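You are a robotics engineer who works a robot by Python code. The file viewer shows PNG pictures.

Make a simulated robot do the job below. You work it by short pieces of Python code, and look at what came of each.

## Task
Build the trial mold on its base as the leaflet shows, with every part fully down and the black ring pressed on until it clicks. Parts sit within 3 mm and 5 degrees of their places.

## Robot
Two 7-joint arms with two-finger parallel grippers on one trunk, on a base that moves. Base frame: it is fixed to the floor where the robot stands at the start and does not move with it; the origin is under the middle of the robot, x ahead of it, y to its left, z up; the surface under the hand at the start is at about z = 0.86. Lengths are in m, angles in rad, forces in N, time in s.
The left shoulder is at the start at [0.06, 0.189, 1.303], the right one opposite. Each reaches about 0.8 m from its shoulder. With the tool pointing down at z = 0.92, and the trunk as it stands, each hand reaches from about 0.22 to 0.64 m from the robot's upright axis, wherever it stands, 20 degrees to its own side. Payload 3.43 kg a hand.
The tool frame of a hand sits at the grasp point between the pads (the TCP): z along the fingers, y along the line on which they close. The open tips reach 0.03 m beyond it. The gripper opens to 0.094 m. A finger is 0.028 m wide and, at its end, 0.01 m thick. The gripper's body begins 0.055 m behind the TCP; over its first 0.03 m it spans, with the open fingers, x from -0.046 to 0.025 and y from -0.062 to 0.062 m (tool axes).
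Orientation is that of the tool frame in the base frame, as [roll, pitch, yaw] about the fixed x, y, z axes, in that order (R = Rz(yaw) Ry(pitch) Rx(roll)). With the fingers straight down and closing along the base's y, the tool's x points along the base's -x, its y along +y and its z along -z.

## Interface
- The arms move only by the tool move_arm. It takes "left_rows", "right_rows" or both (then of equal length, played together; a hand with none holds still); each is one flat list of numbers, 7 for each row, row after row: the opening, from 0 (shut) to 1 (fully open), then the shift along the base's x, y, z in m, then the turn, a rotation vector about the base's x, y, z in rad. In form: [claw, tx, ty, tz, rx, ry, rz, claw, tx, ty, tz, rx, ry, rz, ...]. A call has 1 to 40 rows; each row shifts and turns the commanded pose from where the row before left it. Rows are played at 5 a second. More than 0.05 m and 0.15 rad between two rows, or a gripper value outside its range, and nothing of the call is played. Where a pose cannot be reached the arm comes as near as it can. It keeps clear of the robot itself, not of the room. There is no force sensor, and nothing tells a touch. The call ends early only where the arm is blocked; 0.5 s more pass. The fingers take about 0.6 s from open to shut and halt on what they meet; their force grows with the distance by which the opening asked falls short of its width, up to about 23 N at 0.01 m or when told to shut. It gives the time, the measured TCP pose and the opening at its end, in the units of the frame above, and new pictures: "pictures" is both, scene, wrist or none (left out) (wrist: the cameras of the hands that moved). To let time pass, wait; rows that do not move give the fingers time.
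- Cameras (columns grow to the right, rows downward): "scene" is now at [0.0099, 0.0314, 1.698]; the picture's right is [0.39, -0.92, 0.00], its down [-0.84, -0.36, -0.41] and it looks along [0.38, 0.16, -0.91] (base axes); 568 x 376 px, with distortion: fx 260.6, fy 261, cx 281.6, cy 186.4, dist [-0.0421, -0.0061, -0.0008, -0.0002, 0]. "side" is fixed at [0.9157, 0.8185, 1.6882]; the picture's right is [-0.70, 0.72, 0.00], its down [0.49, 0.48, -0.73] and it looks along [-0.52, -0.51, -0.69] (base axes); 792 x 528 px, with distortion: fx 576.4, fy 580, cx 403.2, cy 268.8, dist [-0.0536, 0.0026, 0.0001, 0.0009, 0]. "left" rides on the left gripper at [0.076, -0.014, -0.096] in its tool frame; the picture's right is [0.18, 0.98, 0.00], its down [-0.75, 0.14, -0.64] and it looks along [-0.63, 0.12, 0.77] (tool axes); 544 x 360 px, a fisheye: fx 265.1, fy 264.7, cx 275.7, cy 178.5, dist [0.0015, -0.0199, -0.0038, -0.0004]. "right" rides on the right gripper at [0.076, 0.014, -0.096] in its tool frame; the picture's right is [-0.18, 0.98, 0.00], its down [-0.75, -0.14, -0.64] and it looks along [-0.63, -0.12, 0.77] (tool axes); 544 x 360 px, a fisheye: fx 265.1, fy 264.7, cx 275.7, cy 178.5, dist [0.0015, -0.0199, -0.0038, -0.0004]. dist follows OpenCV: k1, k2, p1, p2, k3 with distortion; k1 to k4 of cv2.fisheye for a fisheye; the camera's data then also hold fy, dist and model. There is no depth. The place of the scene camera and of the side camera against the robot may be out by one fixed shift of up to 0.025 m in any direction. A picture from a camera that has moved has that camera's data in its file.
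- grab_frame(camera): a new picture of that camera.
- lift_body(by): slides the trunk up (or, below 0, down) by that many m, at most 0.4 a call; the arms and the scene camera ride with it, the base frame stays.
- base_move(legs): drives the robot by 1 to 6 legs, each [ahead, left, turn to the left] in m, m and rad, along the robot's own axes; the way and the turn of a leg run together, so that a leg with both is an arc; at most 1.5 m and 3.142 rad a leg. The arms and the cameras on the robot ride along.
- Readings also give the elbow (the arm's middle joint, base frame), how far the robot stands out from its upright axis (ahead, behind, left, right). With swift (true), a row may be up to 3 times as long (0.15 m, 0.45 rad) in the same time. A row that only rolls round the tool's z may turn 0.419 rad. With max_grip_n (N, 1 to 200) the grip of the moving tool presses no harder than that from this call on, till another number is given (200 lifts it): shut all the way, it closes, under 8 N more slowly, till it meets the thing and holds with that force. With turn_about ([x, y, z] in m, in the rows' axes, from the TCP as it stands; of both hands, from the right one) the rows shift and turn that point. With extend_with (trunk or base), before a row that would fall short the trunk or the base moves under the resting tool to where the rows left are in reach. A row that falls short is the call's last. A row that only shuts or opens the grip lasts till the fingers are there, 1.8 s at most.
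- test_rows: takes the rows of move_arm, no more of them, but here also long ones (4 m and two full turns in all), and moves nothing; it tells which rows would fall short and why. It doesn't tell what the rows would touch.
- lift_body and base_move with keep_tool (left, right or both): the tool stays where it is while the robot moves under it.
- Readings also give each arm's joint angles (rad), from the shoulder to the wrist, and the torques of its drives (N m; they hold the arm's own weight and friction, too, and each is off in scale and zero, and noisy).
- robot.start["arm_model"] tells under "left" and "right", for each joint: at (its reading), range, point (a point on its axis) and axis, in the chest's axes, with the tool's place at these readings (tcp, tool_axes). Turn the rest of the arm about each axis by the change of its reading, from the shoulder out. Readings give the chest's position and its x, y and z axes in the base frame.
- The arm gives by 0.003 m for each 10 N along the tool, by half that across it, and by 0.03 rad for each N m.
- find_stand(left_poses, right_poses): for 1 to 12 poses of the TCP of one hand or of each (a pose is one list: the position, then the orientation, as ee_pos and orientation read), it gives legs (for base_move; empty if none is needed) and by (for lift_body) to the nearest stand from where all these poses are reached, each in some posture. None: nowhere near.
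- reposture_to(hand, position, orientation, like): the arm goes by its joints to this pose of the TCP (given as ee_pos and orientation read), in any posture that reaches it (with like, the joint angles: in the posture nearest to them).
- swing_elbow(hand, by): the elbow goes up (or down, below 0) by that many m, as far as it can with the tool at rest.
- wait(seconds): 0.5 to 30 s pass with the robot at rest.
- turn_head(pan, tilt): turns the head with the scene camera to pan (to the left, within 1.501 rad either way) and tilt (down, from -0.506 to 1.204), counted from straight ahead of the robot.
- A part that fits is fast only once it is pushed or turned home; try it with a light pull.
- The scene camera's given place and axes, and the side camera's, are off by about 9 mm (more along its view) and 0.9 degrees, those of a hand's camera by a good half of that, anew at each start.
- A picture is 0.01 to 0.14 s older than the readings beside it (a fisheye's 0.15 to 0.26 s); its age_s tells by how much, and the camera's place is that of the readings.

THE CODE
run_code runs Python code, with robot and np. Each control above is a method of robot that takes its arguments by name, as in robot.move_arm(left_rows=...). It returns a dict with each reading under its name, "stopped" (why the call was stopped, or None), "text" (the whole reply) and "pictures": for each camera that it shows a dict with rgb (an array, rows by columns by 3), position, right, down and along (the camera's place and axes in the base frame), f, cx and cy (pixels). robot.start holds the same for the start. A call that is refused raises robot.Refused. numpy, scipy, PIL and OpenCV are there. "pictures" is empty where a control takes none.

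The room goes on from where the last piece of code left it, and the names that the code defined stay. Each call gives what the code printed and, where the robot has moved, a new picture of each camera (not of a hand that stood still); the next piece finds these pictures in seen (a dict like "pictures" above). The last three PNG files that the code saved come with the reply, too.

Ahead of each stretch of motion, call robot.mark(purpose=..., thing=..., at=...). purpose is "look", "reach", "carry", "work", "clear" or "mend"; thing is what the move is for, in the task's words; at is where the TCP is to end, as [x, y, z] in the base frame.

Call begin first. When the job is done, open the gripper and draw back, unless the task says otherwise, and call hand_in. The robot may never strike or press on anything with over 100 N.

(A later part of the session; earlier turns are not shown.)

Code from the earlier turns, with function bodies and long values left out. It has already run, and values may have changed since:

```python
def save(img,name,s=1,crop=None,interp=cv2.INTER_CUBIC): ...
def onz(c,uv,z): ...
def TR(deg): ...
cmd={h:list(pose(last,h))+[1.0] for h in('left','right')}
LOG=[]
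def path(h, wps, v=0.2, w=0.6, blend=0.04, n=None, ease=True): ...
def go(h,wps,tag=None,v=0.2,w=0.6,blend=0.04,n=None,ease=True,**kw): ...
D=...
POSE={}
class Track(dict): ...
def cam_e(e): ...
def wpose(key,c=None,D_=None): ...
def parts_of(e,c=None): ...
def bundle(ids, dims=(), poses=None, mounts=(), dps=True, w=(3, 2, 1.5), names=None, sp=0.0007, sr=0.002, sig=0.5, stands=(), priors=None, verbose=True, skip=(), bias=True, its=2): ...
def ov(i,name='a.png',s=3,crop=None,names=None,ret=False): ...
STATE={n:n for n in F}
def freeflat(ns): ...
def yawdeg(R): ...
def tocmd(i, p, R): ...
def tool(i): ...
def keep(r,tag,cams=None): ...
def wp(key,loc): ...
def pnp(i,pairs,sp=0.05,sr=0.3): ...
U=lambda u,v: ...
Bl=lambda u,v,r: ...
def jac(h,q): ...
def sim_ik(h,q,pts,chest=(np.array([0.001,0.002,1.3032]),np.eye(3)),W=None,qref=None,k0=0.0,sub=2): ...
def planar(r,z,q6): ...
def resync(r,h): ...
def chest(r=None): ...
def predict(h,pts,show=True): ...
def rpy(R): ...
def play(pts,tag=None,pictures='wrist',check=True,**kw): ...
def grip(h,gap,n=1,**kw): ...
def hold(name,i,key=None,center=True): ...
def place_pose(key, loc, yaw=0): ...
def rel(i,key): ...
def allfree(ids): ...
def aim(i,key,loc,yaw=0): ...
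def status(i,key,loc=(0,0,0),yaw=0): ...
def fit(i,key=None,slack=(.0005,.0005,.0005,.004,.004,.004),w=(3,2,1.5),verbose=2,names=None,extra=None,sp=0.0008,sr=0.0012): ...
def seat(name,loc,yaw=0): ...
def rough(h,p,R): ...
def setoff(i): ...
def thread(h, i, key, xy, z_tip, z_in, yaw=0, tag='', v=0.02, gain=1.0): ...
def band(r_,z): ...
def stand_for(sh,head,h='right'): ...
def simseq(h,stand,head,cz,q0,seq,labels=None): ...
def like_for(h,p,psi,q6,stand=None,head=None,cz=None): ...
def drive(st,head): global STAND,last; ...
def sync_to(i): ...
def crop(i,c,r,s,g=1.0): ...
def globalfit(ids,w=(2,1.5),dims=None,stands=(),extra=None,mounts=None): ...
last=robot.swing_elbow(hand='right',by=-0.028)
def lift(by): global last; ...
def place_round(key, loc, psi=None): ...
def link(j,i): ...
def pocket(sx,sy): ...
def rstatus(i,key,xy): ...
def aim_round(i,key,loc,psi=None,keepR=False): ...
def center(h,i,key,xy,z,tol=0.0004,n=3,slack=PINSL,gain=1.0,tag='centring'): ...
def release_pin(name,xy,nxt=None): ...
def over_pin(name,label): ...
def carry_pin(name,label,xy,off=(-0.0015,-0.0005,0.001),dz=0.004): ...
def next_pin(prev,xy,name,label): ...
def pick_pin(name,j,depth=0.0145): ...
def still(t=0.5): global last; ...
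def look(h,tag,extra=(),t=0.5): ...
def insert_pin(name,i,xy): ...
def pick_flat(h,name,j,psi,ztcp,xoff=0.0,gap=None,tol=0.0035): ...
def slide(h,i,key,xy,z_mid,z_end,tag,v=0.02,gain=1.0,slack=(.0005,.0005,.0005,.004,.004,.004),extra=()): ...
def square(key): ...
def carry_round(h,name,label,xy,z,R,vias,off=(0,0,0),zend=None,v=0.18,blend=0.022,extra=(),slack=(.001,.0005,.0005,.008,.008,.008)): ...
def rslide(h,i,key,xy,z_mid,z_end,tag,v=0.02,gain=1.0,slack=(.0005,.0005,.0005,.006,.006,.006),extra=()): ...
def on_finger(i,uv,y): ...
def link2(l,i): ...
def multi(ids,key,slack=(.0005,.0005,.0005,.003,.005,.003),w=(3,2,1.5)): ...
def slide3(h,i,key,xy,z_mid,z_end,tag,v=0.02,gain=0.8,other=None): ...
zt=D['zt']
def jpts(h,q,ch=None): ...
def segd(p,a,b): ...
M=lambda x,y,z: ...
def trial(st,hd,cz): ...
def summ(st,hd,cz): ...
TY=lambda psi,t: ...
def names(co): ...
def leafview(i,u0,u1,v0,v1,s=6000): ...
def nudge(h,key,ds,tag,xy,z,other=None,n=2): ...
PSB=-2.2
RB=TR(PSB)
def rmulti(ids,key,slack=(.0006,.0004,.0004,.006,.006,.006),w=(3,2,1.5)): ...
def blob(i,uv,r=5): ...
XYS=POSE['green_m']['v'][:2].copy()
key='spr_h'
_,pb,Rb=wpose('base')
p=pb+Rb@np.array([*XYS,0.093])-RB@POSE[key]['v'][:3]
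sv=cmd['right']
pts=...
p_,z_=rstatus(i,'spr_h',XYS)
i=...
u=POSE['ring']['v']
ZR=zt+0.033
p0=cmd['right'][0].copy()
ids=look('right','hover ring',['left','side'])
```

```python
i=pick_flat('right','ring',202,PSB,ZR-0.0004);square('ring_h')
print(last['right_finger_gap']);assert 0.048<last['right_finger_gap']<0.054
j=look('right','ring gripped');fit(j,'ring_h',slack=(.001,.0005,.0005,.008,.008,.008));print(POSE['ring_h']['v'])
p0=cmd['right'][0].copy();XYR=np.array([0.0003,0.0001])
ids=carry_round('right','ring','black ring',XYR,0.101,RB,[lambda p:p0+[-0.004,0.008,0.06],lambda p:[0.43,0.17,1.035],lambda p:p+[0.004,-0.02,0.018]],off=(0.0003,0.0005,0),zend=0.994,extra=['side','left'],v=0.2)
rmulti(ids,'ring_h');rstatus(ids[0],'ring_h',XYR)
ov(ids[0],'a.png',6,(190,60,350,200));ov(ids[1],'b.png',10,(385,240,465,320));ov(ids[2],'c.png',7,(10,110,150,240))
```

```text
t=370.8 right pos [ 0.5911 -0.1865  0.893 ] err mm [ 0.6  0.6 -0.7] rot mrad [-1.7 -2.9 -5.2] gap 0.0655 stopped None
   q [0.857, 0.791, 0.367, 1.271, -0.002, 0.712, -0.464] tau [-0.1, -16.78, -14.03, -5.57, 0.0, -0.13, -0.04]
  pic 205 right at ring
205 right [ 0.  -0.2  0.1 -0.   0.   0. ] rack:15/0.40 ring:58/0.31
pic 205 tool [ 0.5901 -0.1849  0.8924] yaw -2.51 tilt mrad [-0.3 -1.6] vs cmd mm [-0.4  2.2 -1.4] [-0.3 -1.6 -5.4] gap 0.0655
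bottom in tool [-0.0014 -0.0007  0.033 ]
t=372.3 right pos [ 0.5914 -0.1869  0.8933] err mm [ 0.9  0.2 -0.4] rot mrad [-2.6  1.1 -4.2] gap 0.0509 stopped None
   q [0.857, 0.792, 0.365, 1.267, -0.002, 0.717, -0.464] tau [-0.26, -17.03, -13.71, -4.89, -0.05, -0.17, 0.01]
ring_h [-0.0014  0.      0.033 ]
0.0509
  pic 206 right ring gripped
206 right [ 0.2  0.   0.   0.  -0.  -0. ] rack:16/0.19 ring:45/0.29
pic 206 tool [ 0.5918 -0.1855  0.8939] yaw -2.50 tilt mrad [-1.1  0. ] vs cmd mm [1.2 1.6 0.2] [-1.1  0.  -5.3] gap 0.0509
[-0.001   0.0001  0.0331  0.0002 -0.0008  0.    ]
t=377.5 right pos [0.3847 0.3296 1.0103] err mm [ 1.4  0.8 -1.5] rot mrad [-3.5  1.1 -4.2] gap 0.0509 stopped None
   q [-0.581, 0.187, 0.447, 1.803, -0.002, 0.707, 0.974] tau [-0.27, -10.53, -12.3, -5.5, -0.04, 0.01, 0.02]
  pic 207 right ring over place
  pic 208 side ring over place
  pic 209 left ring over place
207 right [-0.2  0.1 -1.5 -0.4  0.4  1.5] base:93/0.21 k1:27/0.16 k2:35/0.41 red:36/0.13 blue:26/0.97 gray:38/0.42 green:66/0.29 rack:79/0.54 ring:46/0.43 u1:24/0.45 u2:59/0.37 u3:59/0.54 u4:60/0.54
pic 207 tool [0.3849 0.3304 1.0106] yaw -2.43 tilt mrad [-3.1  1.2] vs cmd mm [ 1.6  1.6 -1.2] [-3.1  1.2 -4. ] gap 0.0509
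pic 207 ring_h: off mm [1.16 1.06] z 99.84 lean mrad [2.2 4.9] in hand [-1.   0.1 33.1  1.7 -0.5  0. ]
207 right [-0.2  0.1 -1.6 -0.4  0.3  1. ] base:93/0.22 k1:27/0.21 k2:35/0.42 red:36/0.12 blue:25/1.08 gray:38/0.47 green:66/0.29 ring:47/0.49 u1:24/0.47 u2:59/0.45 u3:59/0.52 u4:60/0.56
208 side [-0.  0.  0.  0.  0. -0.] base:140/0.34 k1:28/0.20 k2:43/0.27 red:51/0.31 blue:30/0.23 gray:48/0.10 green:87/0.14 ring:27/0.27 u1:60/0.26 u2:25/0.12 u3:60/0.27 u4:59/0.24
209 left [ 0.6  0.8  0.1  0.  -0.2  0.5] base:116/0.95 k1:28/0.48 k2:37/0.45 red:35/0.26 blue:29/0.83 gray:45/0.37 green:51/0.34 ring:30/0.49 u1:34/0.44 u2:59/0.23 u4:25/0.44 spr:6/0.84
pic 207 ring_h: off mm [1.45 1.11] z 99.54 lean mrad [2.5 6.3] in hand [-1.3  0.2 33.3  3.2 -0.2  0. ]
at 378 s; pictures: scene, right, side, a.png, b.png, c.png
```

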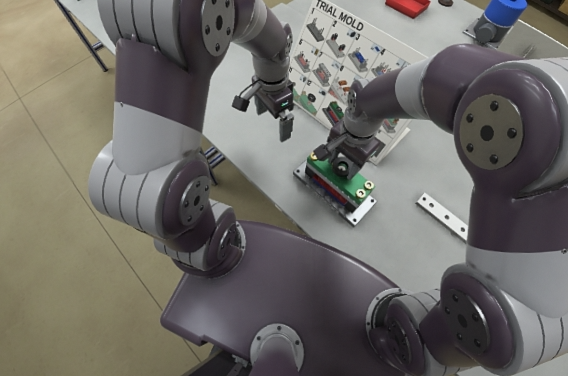

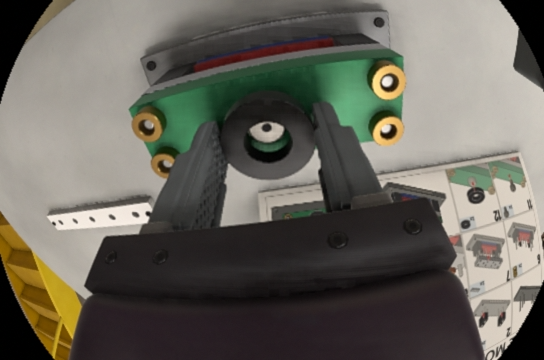

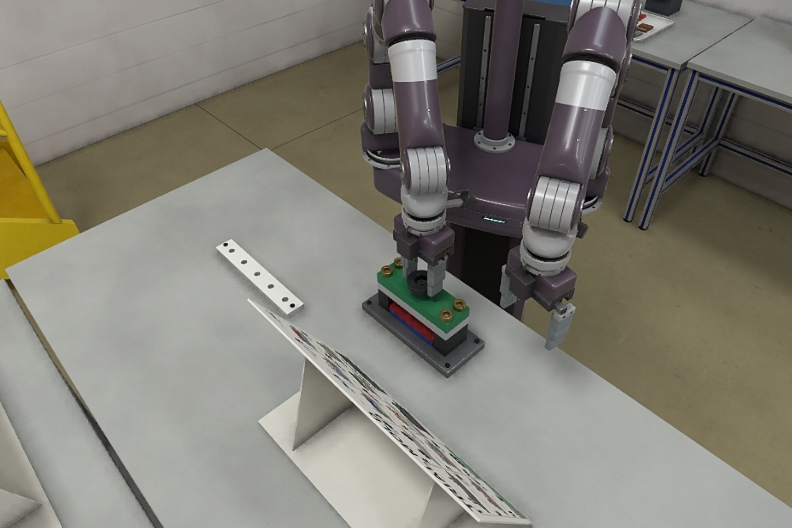

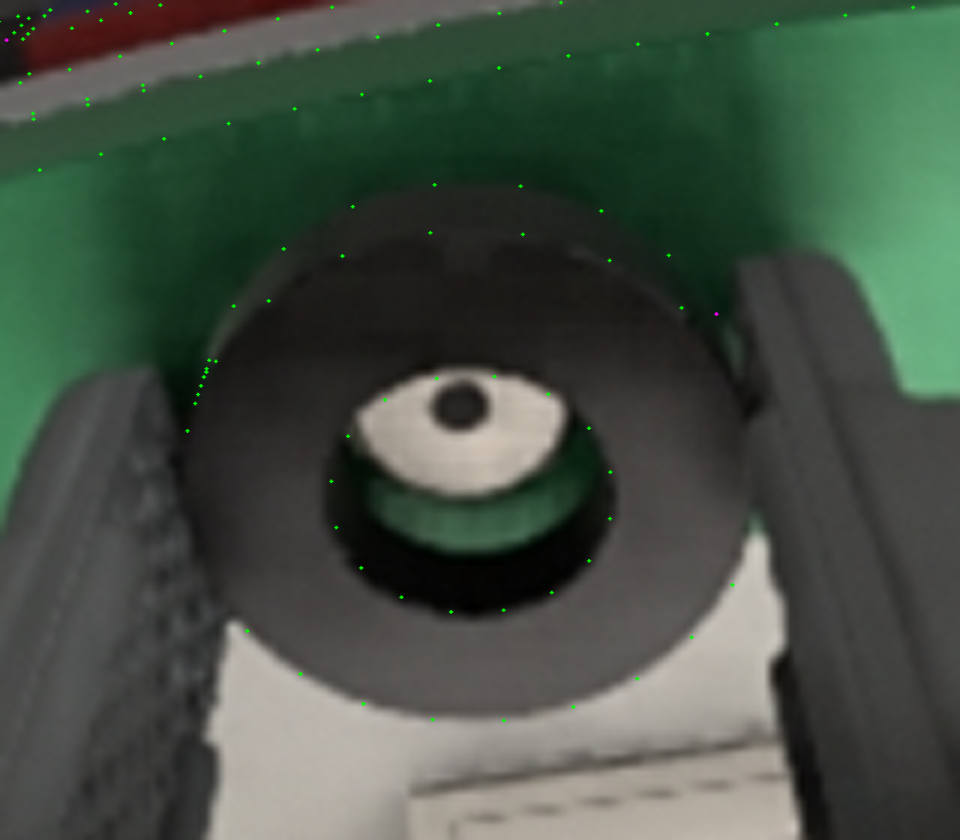

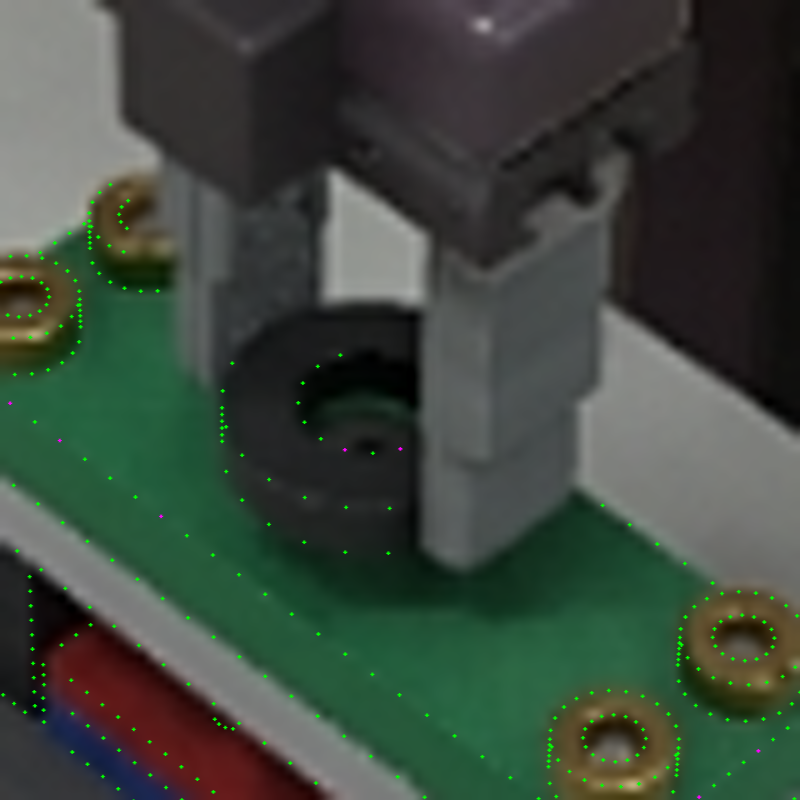

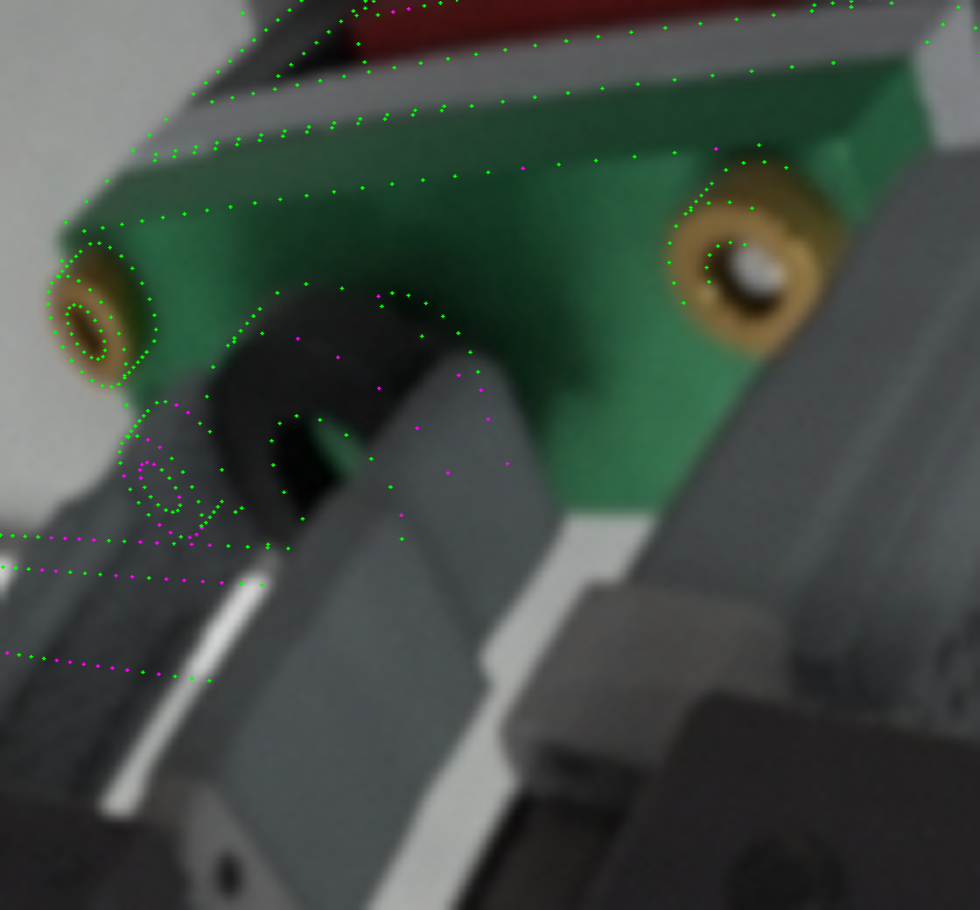

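```python
def sprue_xy(i,uv):
    _,pb,Rb=wpose('base');b=blob(i,uv,7);X=onz(cam_e(LOG[i]),b,pb[2]+0.096)[0];return (Rb.T@(X-pb))[:2]
print(sprue_xy(207,(266.2,127.2))*1e3)
i,ok=rslide('right',207,'ring_h',XYR,0.0975,0.091,'ring entering',v=0.012,gain=0.75,extra=['side']);print(ok)
ov(i,'a.png',6,(190,60,350,200))
```

```text
[-1.618   0.4595]
t=379.5 right pos [0.3829 0.327  1.0031] err mm [ 0.7 -1.1 -0.2] rot mrad [-3.5  1.1 -4.2] gap 0.0509 stopped None
   q [-0.585, 0.19, 0.461, 1.812, -0.002, 0.681, 0.977] tau [-0.28, -10.75, -12.04, -5.33, 0.0, -0.08, 0.01]
  pic 210 right ring entering
  pic 211 side ring entering
210 right [-0.5  0.3  0.  -0.3 -0.   0.8] base:93/0.30 k1:27/0.29 k2:35/0.41 red:36/0.17 blue:27/0.96 gray:38/0.47 green:67/0.42 rack:78/0.70 ring:48/0.37 u1:17/0.45 u2:59/0.48 u3:59/0.38 u4:60/0.59
pic 210 tool [0.3829 0.3285 1.0031] yaw -2.39 tilt mrad [-2.7  1.3] vs cmd mm [ 0.7  0.5 -0.2] [-2.7  1.3 -3.3] gap 0.0509
pic 210 ring_h: off mm [-0.47 -0.85] z 92.19 lean mrad [2.9 6.4] in hand [-1.3  0.2 33.2  3.6  0.1  0. ]
slip [ 0.  -0.1 -0.1  0.4  0.2  0. ]
True
at 380 s; pictures: scene, right, side, a.png
```

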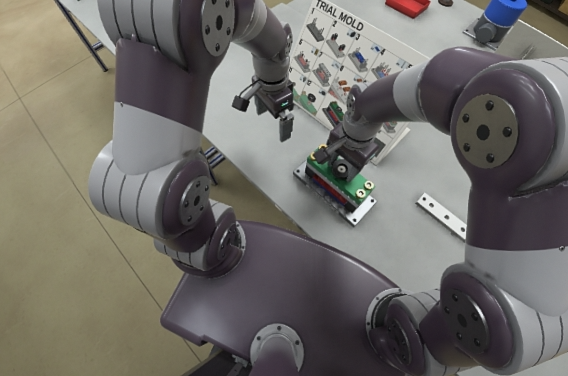

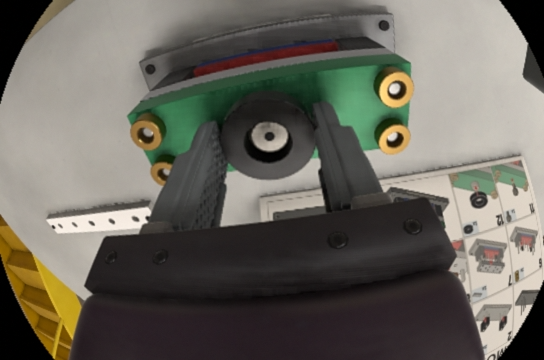

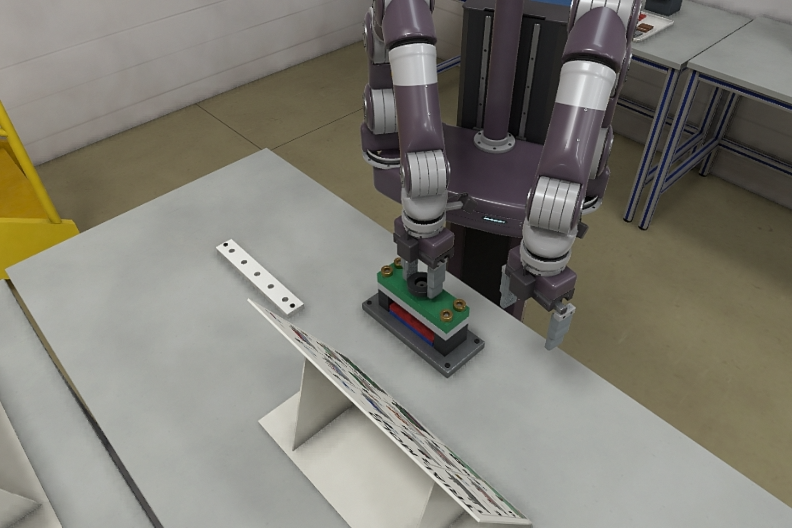

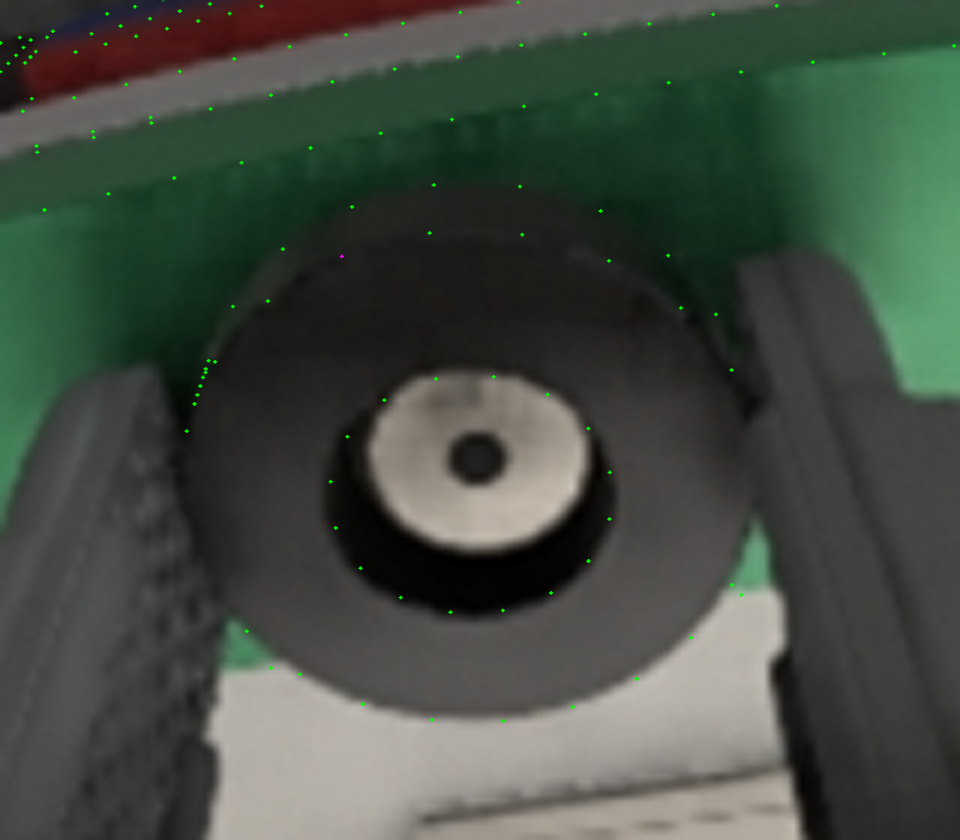

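```python
robot.mark(purpose='work',thing='black ring',at=[0.384,0.329,0.995])
i,ok=rslide('right',210,'ring_h',XYR,None,0.083,'ring pressing',v=0.012,gain=0.5,extra=['side']);print(ok)
print(sprue_xy(i,(269,143))*1e3)
ov(i,'a.png',6,(190,60,350,200))
```

```text
t=381.5 right pos [0.3835 0.3287 0.9965] err mm [1.  0.2 2.4] rot mrad [-3.5  1.1 -4.2] gap 0.0509 stopped None
   q [-0.585, 0.204, 0.471, 1.808, -0.003, 0.66, 0.979] tau [-1.13, -8.83, -10.78, -4.82, 0.08, -0.44, 0.02]
  pic 212 right ring pressing
  pic 213 side ring pressing
212 right [ 0.6 -0.8 -0.2 -0.6 -0.1  0.6] base:91/0.33 k1:27/0.27 k2:35/0.36 red:35/0.23 blue:28/0.85 gray:39/0.57 green:68/0.36 rack:81/0.55 ring:48/0.46 u1:21/0.37 u2:59/0.41 u3:60/0.45 u4:59/0.61
pic 212 tool [0.3827 0.3294 0.9957] yaw -2.40 tilt mrad [-2.7 -0.9] vs cmd mm [0.2 0.9 1.6] [-2.7 -0.9 -3.5] gap 0.0509
pic 212 ring_h: off mm [-0.64  0.14] z 84.88 lean mrad [0.5 6.9] in hand [-1.3  0.3 33.2  4.3 -0.2  0. ]
slip [-0.   0.1 -0.   0.7 -0.3  0. ]
True
[-0.1422 -0.0948]
at 382 s; pictures: scene, right, side, a.png
```

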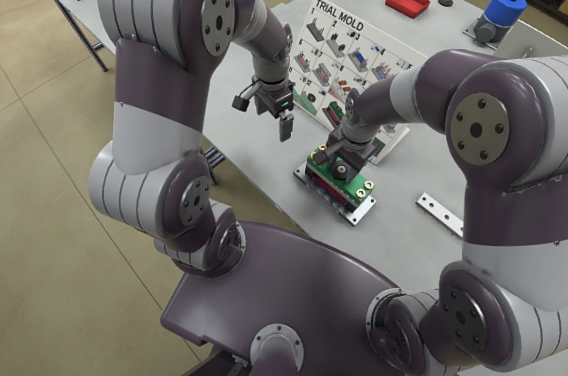

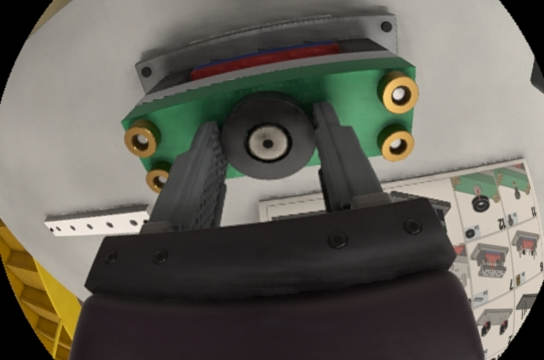

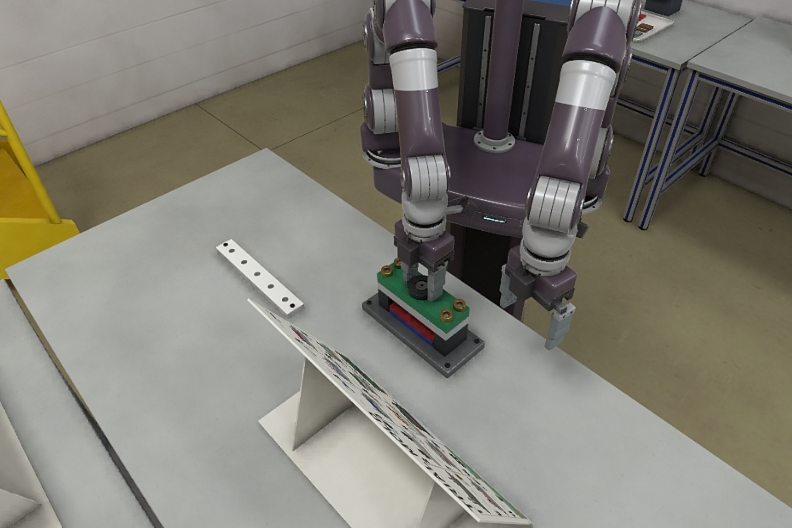

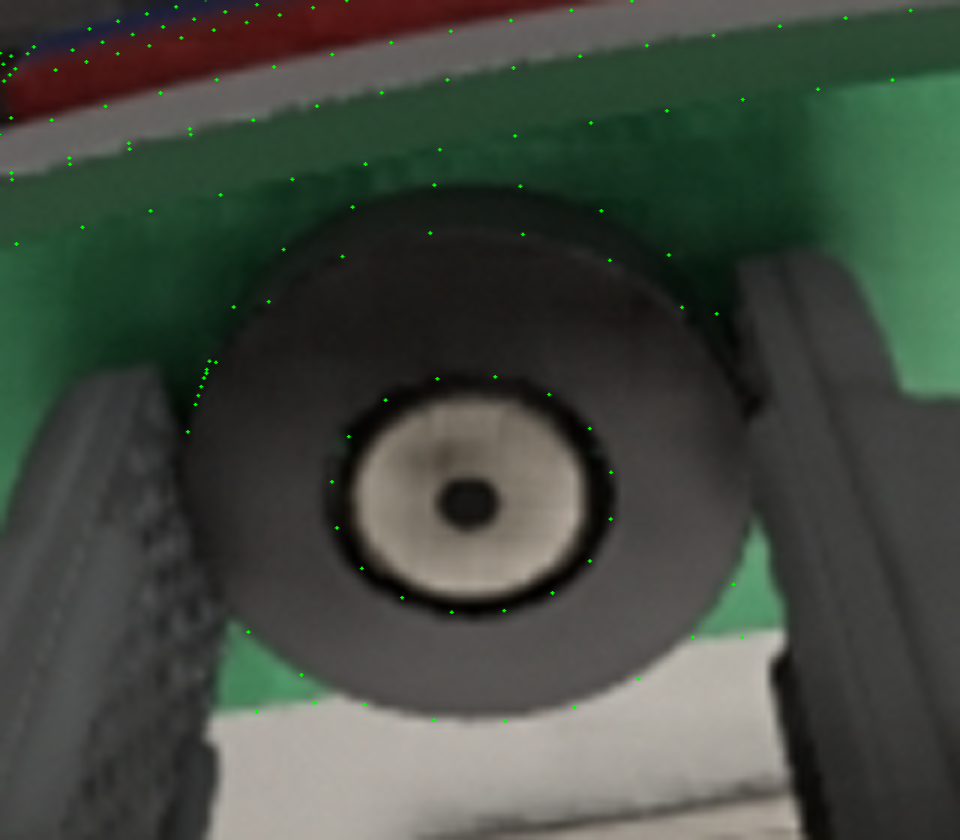

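```python
p0=cmd['right'][0].copy();Rr=cmd['right'][1]
play({'right':[(p0+[0,0,-d_],Rr,0.) for d_ in (0.002,0.004,0.006,0.0075,0.0075)]})
ids=look('right','ring pressed',['side']);v0=POSE['ring_h']['v'].copy()
fit(ids[0],'ring_h',slack=(.0005,.0005,.002,.01,.01,.01));rstatus(ids[0],'ring_h',XYR);print(POSE['ring_h']['v']-v0)
print(sprue_xy(ids[0],(268,144))*1e3)
ov(ids[0],'a.png',6,(190,60,350,200))
```

```text
t=383.2 right pos [0.3836 0.3294 0.9934] err mm [1.1 0.9 6.8] rot mrad [ 2.4 -5.1 -5.2] gap 0.0511 stopped None
   q [-0.586, 0.208, 0.476, 1.81, -0.007, 0.644, 0.984] tau [-0.98, -4.41, -4.78, -0.96, 0.17, -0.29, -0.05]
  pic 214 right ring pressed
  pic 215 side ring pressed
214 right [ 0.3 -0.5 -1.3  0.6  0.4  0.8] base:92/0.36 k1:26/0.27 k2:34/0.35 red:36/0.22 blue:27/0.77 gray:39/0.52 green:68/0.38 rack:76/0.44 ring:48/0.53 u1:16/0.35 u2:60/0.43 u3:60/0.38 u4:59/0.57
pic 214 tool [0.3824 0.3294 0.9926] yaw -2.54 tilt mrad [-0.6 -5.9] vs cmd mm [-0.   0.9  6. ] [-0.6 -5.9 -5.9] gap 0.0512
pic 214 ring_h: off mm [-0.58  0.18] z 84.72 lean mrad [-4.1  7.1] in hand [-1.5  0.3 30.2  6.7  0.2  0. ]
[-0.0002 -0.     -0.003   0.0024  0.0004  0.    ]
[-0.047  -0.0568]
at 384 s; pictures: scene, right, side, a.png
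```

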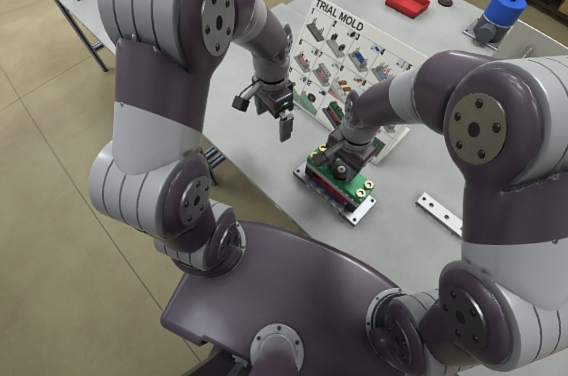

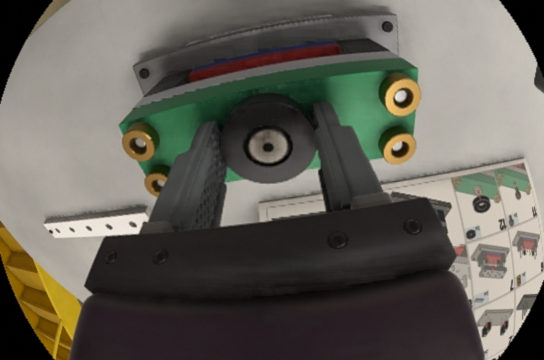

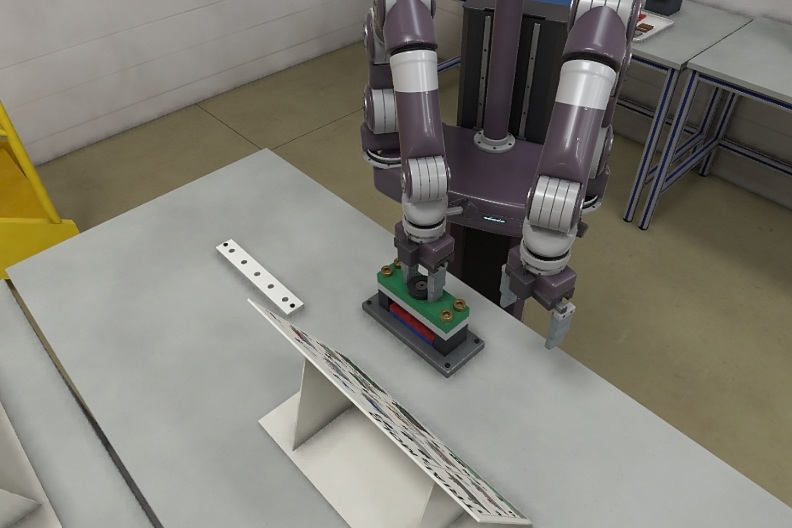

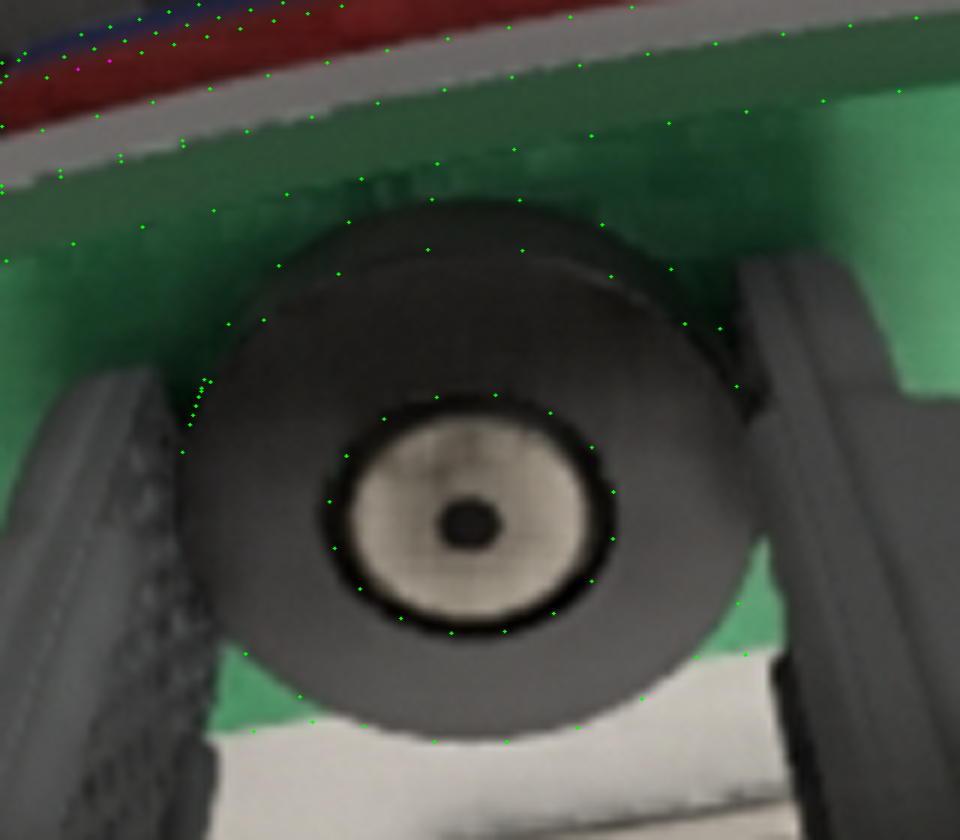

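```python
p0=cmd['right'][0].copy()
play({'right':[(p0+[0,0,d_],Rr,0.) for d_ in (0.003,0.006,0.008,0.009)]})
ids=look('right','ring pulled',['side']);v0=POSE['ring_h']['v'].copy()
fit(ids[0],'ring_h',slack=(.0005,.0005,.002,.01,.01,.01),extra={'green_m':[2]});rstatus(ids[0],'ring_h',XYR);print(POSE['ring_h']['v']-v0,POSE['green_m']['v'])
print(sprue_xy(ids[0],(268,144))*1e3)
ov(ids[0],'a.png',6,(190,60,350,200));save(LOG[ids[1]]['rgb'],'b.png',9,(370,250,480,345))
```

```text
t=384.9 right pos [0.3827 0.3291 0.9943] err mm [ 0.2  0.6 -1.3] rot mrad [-2.5  2.1 -2.2] gap 0.0512 stopped None
   q [-0.586, 0.206, 0.473, 1.81, -0.002, 0.656, 0.979] tau [-0.8, -13.5, -15.57, -7.17, -0.07, 0.07, 0.03]
  pic 216 right ring pulled
  pic 217 side ring pulled
216 right [-0.  -0.5 -1.7 -0.8 -0.4  0.4] base:92/0.28 k1:27/0.26 k2:36/0.33 red:35/0.40 blue:27/0.97 gray:40/0.72 green:68/0.40 rack:79/0.96 ring:48/0.49 u1:21/0.38 u2:60/0.40 u3:60/0.41 u4:59/0.54
pic 216 tool [0.3828 0.3295 0.993 ] yaw -2.41 tilt mrad [-2.7  0.7] vs cmd mm [ 0.4  1.1 -2.6] [-2.7  0.7 -3.6] gap 0.0512
pic 216 ring_h: off mm [-0.37  0.34] z 85.27 lean mrad [ 2.3 11.4] in hand [-1.5  0.3 30.   8.7  0.   0. ]
[-0.      0.0001 -0.0002  0.002  -0.0002  0.    ] [ 0.0001 -0.0002  0.0628  0.      0.      0.004 ]
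[0.5238 0.0465]
at 385 s; pictures: scene, side, a.png, b.png
```

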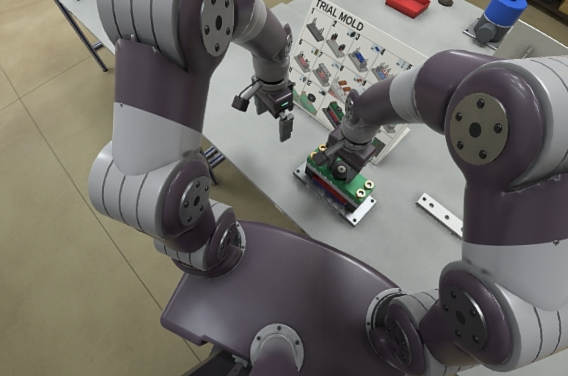

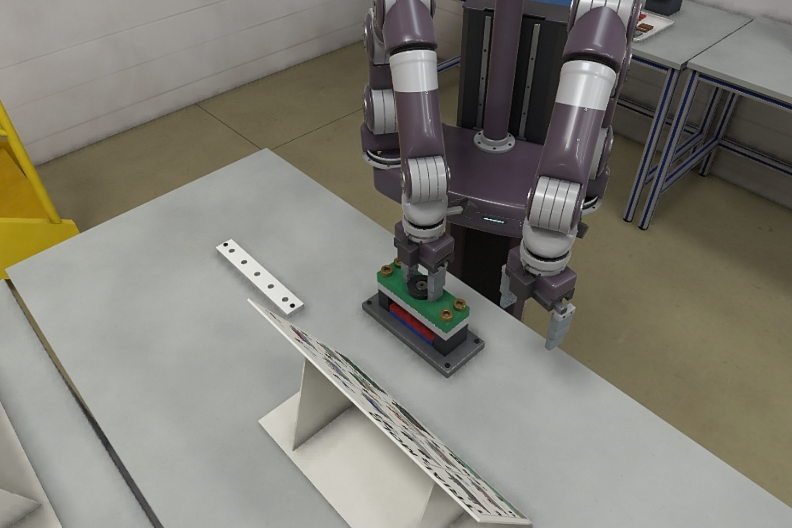

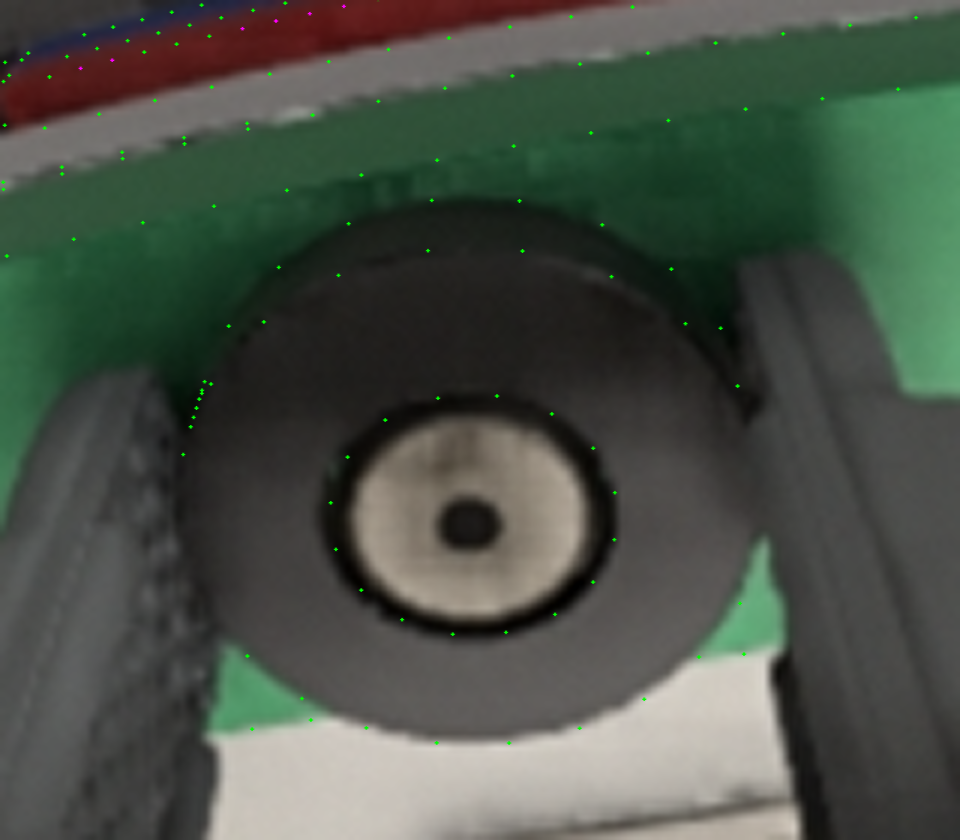

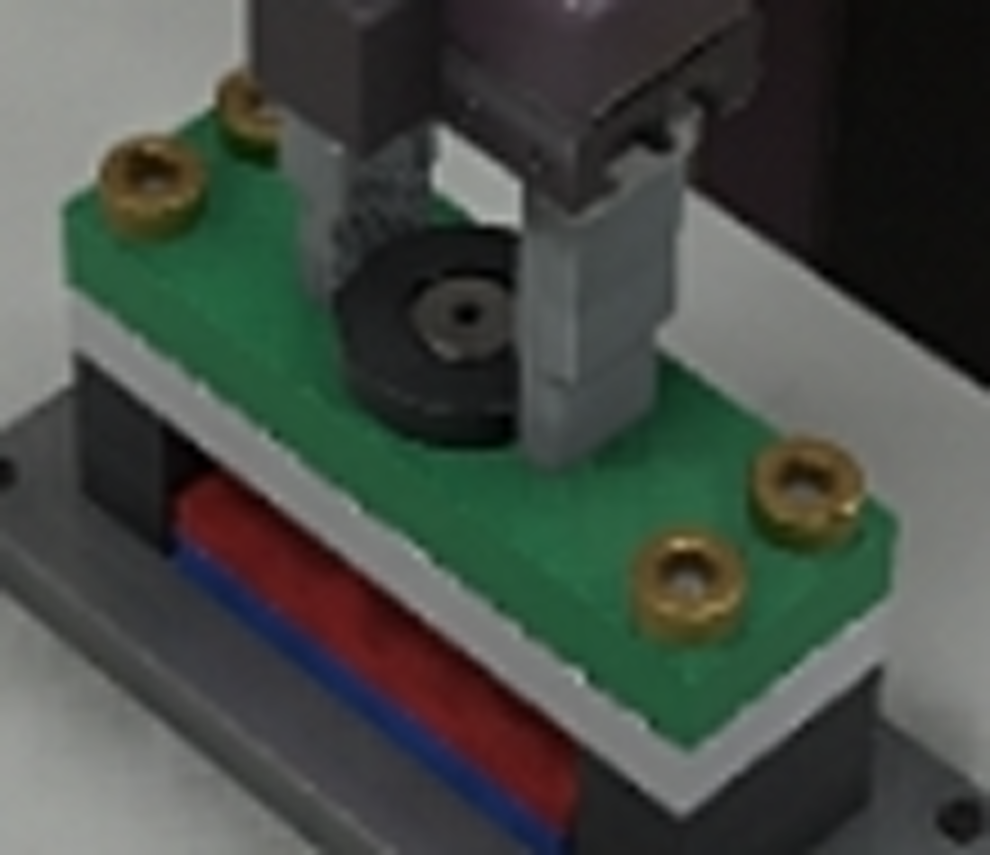

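```python
p0=cmd['right'][0].copy()
play({'right':[(p0+[0,0,-d_],Rr,0.) for d_ in (0.002,0.0036)]})
robot.mark(purpose='clear',thing='black ring',at=[0.39,0.14,1.05])
grip('right',0.068);seat('ring',(0,0.0002,0.0846))
p0=cmd['right'][0].copy()
go('right',[(p0+[0,0,0.05],None,None),(np.array([0.39,0.14,1.05]),TR(12),0.094)],v=0.16,blend=0.025)
ids=look('right','final',['left','side','scene'])
bundle(ids[:3],poses={k+'_m':[0,1,2] for k in ['ring','u1','u2','u4']}|{'green_m':[0,1,2,5]},w=(3,2,1.5),verbose=2,priors={k+'_m':(POSE[k+'_m']['v'].copy(),(.002,.002,.002,.01,.01,.01)) for k in ['ring','u1','u2','u4','green']})
for k in STATE:
    if STATE[k].endswith('_m'): print(k,(POSE[STATE[k]]['v']*1e3).round(1))
save(LOG[ids[2]]['rgb'],'a.png',8,(355,245,495,385));save(LOG[ids[0]]['rgb'],'b.png',5,(310,0,544,200));ov(ids[2],'c.png',8,(355,245,495,385))
```

```text
t=386.0 right pos [0.3824 0.3287 0.9932] err mm [-0.1  0.2  1.2] rot mrad [-0.6  0.  -2.2] gap 0.0512 stopped None
   q [-0.585, 0.209, 0.475, 1.806, -0.002, 0.651, 0.977] tau [-0.45, -10.16, -12.04, -5.64, 0.02, -0.42, -0.01]
t=386.6 right pos [0.3826 0.329  0.9929] err mm [0.1 0.5 0.9] rot mrad [-0.6  0.  -2.2] gap 0.0678 stopped None
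   q [-0.585, 0.209, 0.475, 1.806, 0.0, 0.649, 0.976] tau [-0.3, -10.47, -11.29, -4.61, -0.01, -0.11, 0.01]
t=389.1 right pos [0.3915 0.141  1.0515] err mm [1.5 1.  1.5] rot mrad [ 1.6  0.3 -3.8] gap 0.093 stopped None
   q [-0.061, -0.208, 0.422, 2.231, 0.002, 0.691, 0.202] tau [-0.57, -4.7, -8.87, -5.42, -0.04, -0.07, 0.01]
  pic 218 right final
  pic 219 left final
  pic 220 side final
  pic 221 scene final
218 right [ 0.2 -0.1 -1.3  0.4  1.   0.8] base:134/0.48 k1:45/0.38 k2:30/0.25 red:45/0.63 blue:24/0.54 gray:66/0.33 green:94/0.19 rack:128/0.30 ring:60/0.39 u1:35/0.28 u2:59/0.34 u3:60/0.19 u4:59/0.19
219 left [-1.4  1.  -1.   1.   0.9 -1. ] base:119/0.98 k1:28/0.37 k2:38/0.46 red:42/0.21 blue:30/0.69 gray:48/0.33 green:58/0.37 rack:57/0.68 ring:51/0.38 u1:58/0.25 u2:56/0.17 u4:24/0.39
220 side [ 0.  0. -0.  0. -0.  0.] base:139/0.33 k1:28/0.19 k2:42/0.28 red:50/0.34 blue:30/0.23 gray:46/0.11 green:92/0.06 rack:147/0.25 ring:59/0.24 u1:59/0.26 u2:60/0.24 u3:59/0.29 u4:59/0.22
k1 [ -0.5 -74.4   0.    0.    0.   -1.5]
k2 [-0.6 73.3  0.   0.   0.   0.1]
red [-0.3 -0.2 11.1  0.   0.   0. ]
blue [-0.2 -0.6  0.   0.   0.  -1.5]
gray [-0.1 -0.5 44.5  0.   0.  -2. ]
green [ 0.4  0.2 62.5  0.   0.   5.7]
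o1 [ -1.4 -21.9  62.5   0.    0.   -0.5]
o2 [-0.5 20.9 62.9  0.   0.   3.1]
ring [-0.1  0.1 84.2  0.   0.   0. ]
u1 [ 16.7 -73.8  64.3   0.    0.    0. ]
u2 [-15.3 -73.7  64.4   0.    0.    0. ]
u3 [16.4 74.5 64.5  0.   0.   0. ]
u4 [-16.4  74.5  64.4   0.    0.    0. ]
s1 [ 0.  44.  21.3  0.   0.   0. ]
s2 [  0.  -44.   21.3   0.    0.    0. ]
e1 [-13.9 -22.7   6.5   0.    0.    0. ]
e2 [ 12.4 -23.    6.5   0.    0.    0. ]
e3 [-13.4  21.1   6.5   0.    0.    0. ]
e4 [12.1 20.8  6.5  0.   0.   0. ]
spr [ 0.2 -0.  64.8  0.   0.   0. ]
at 390 s; pictures: scene, right, side, a.png, b.png, c.png
```

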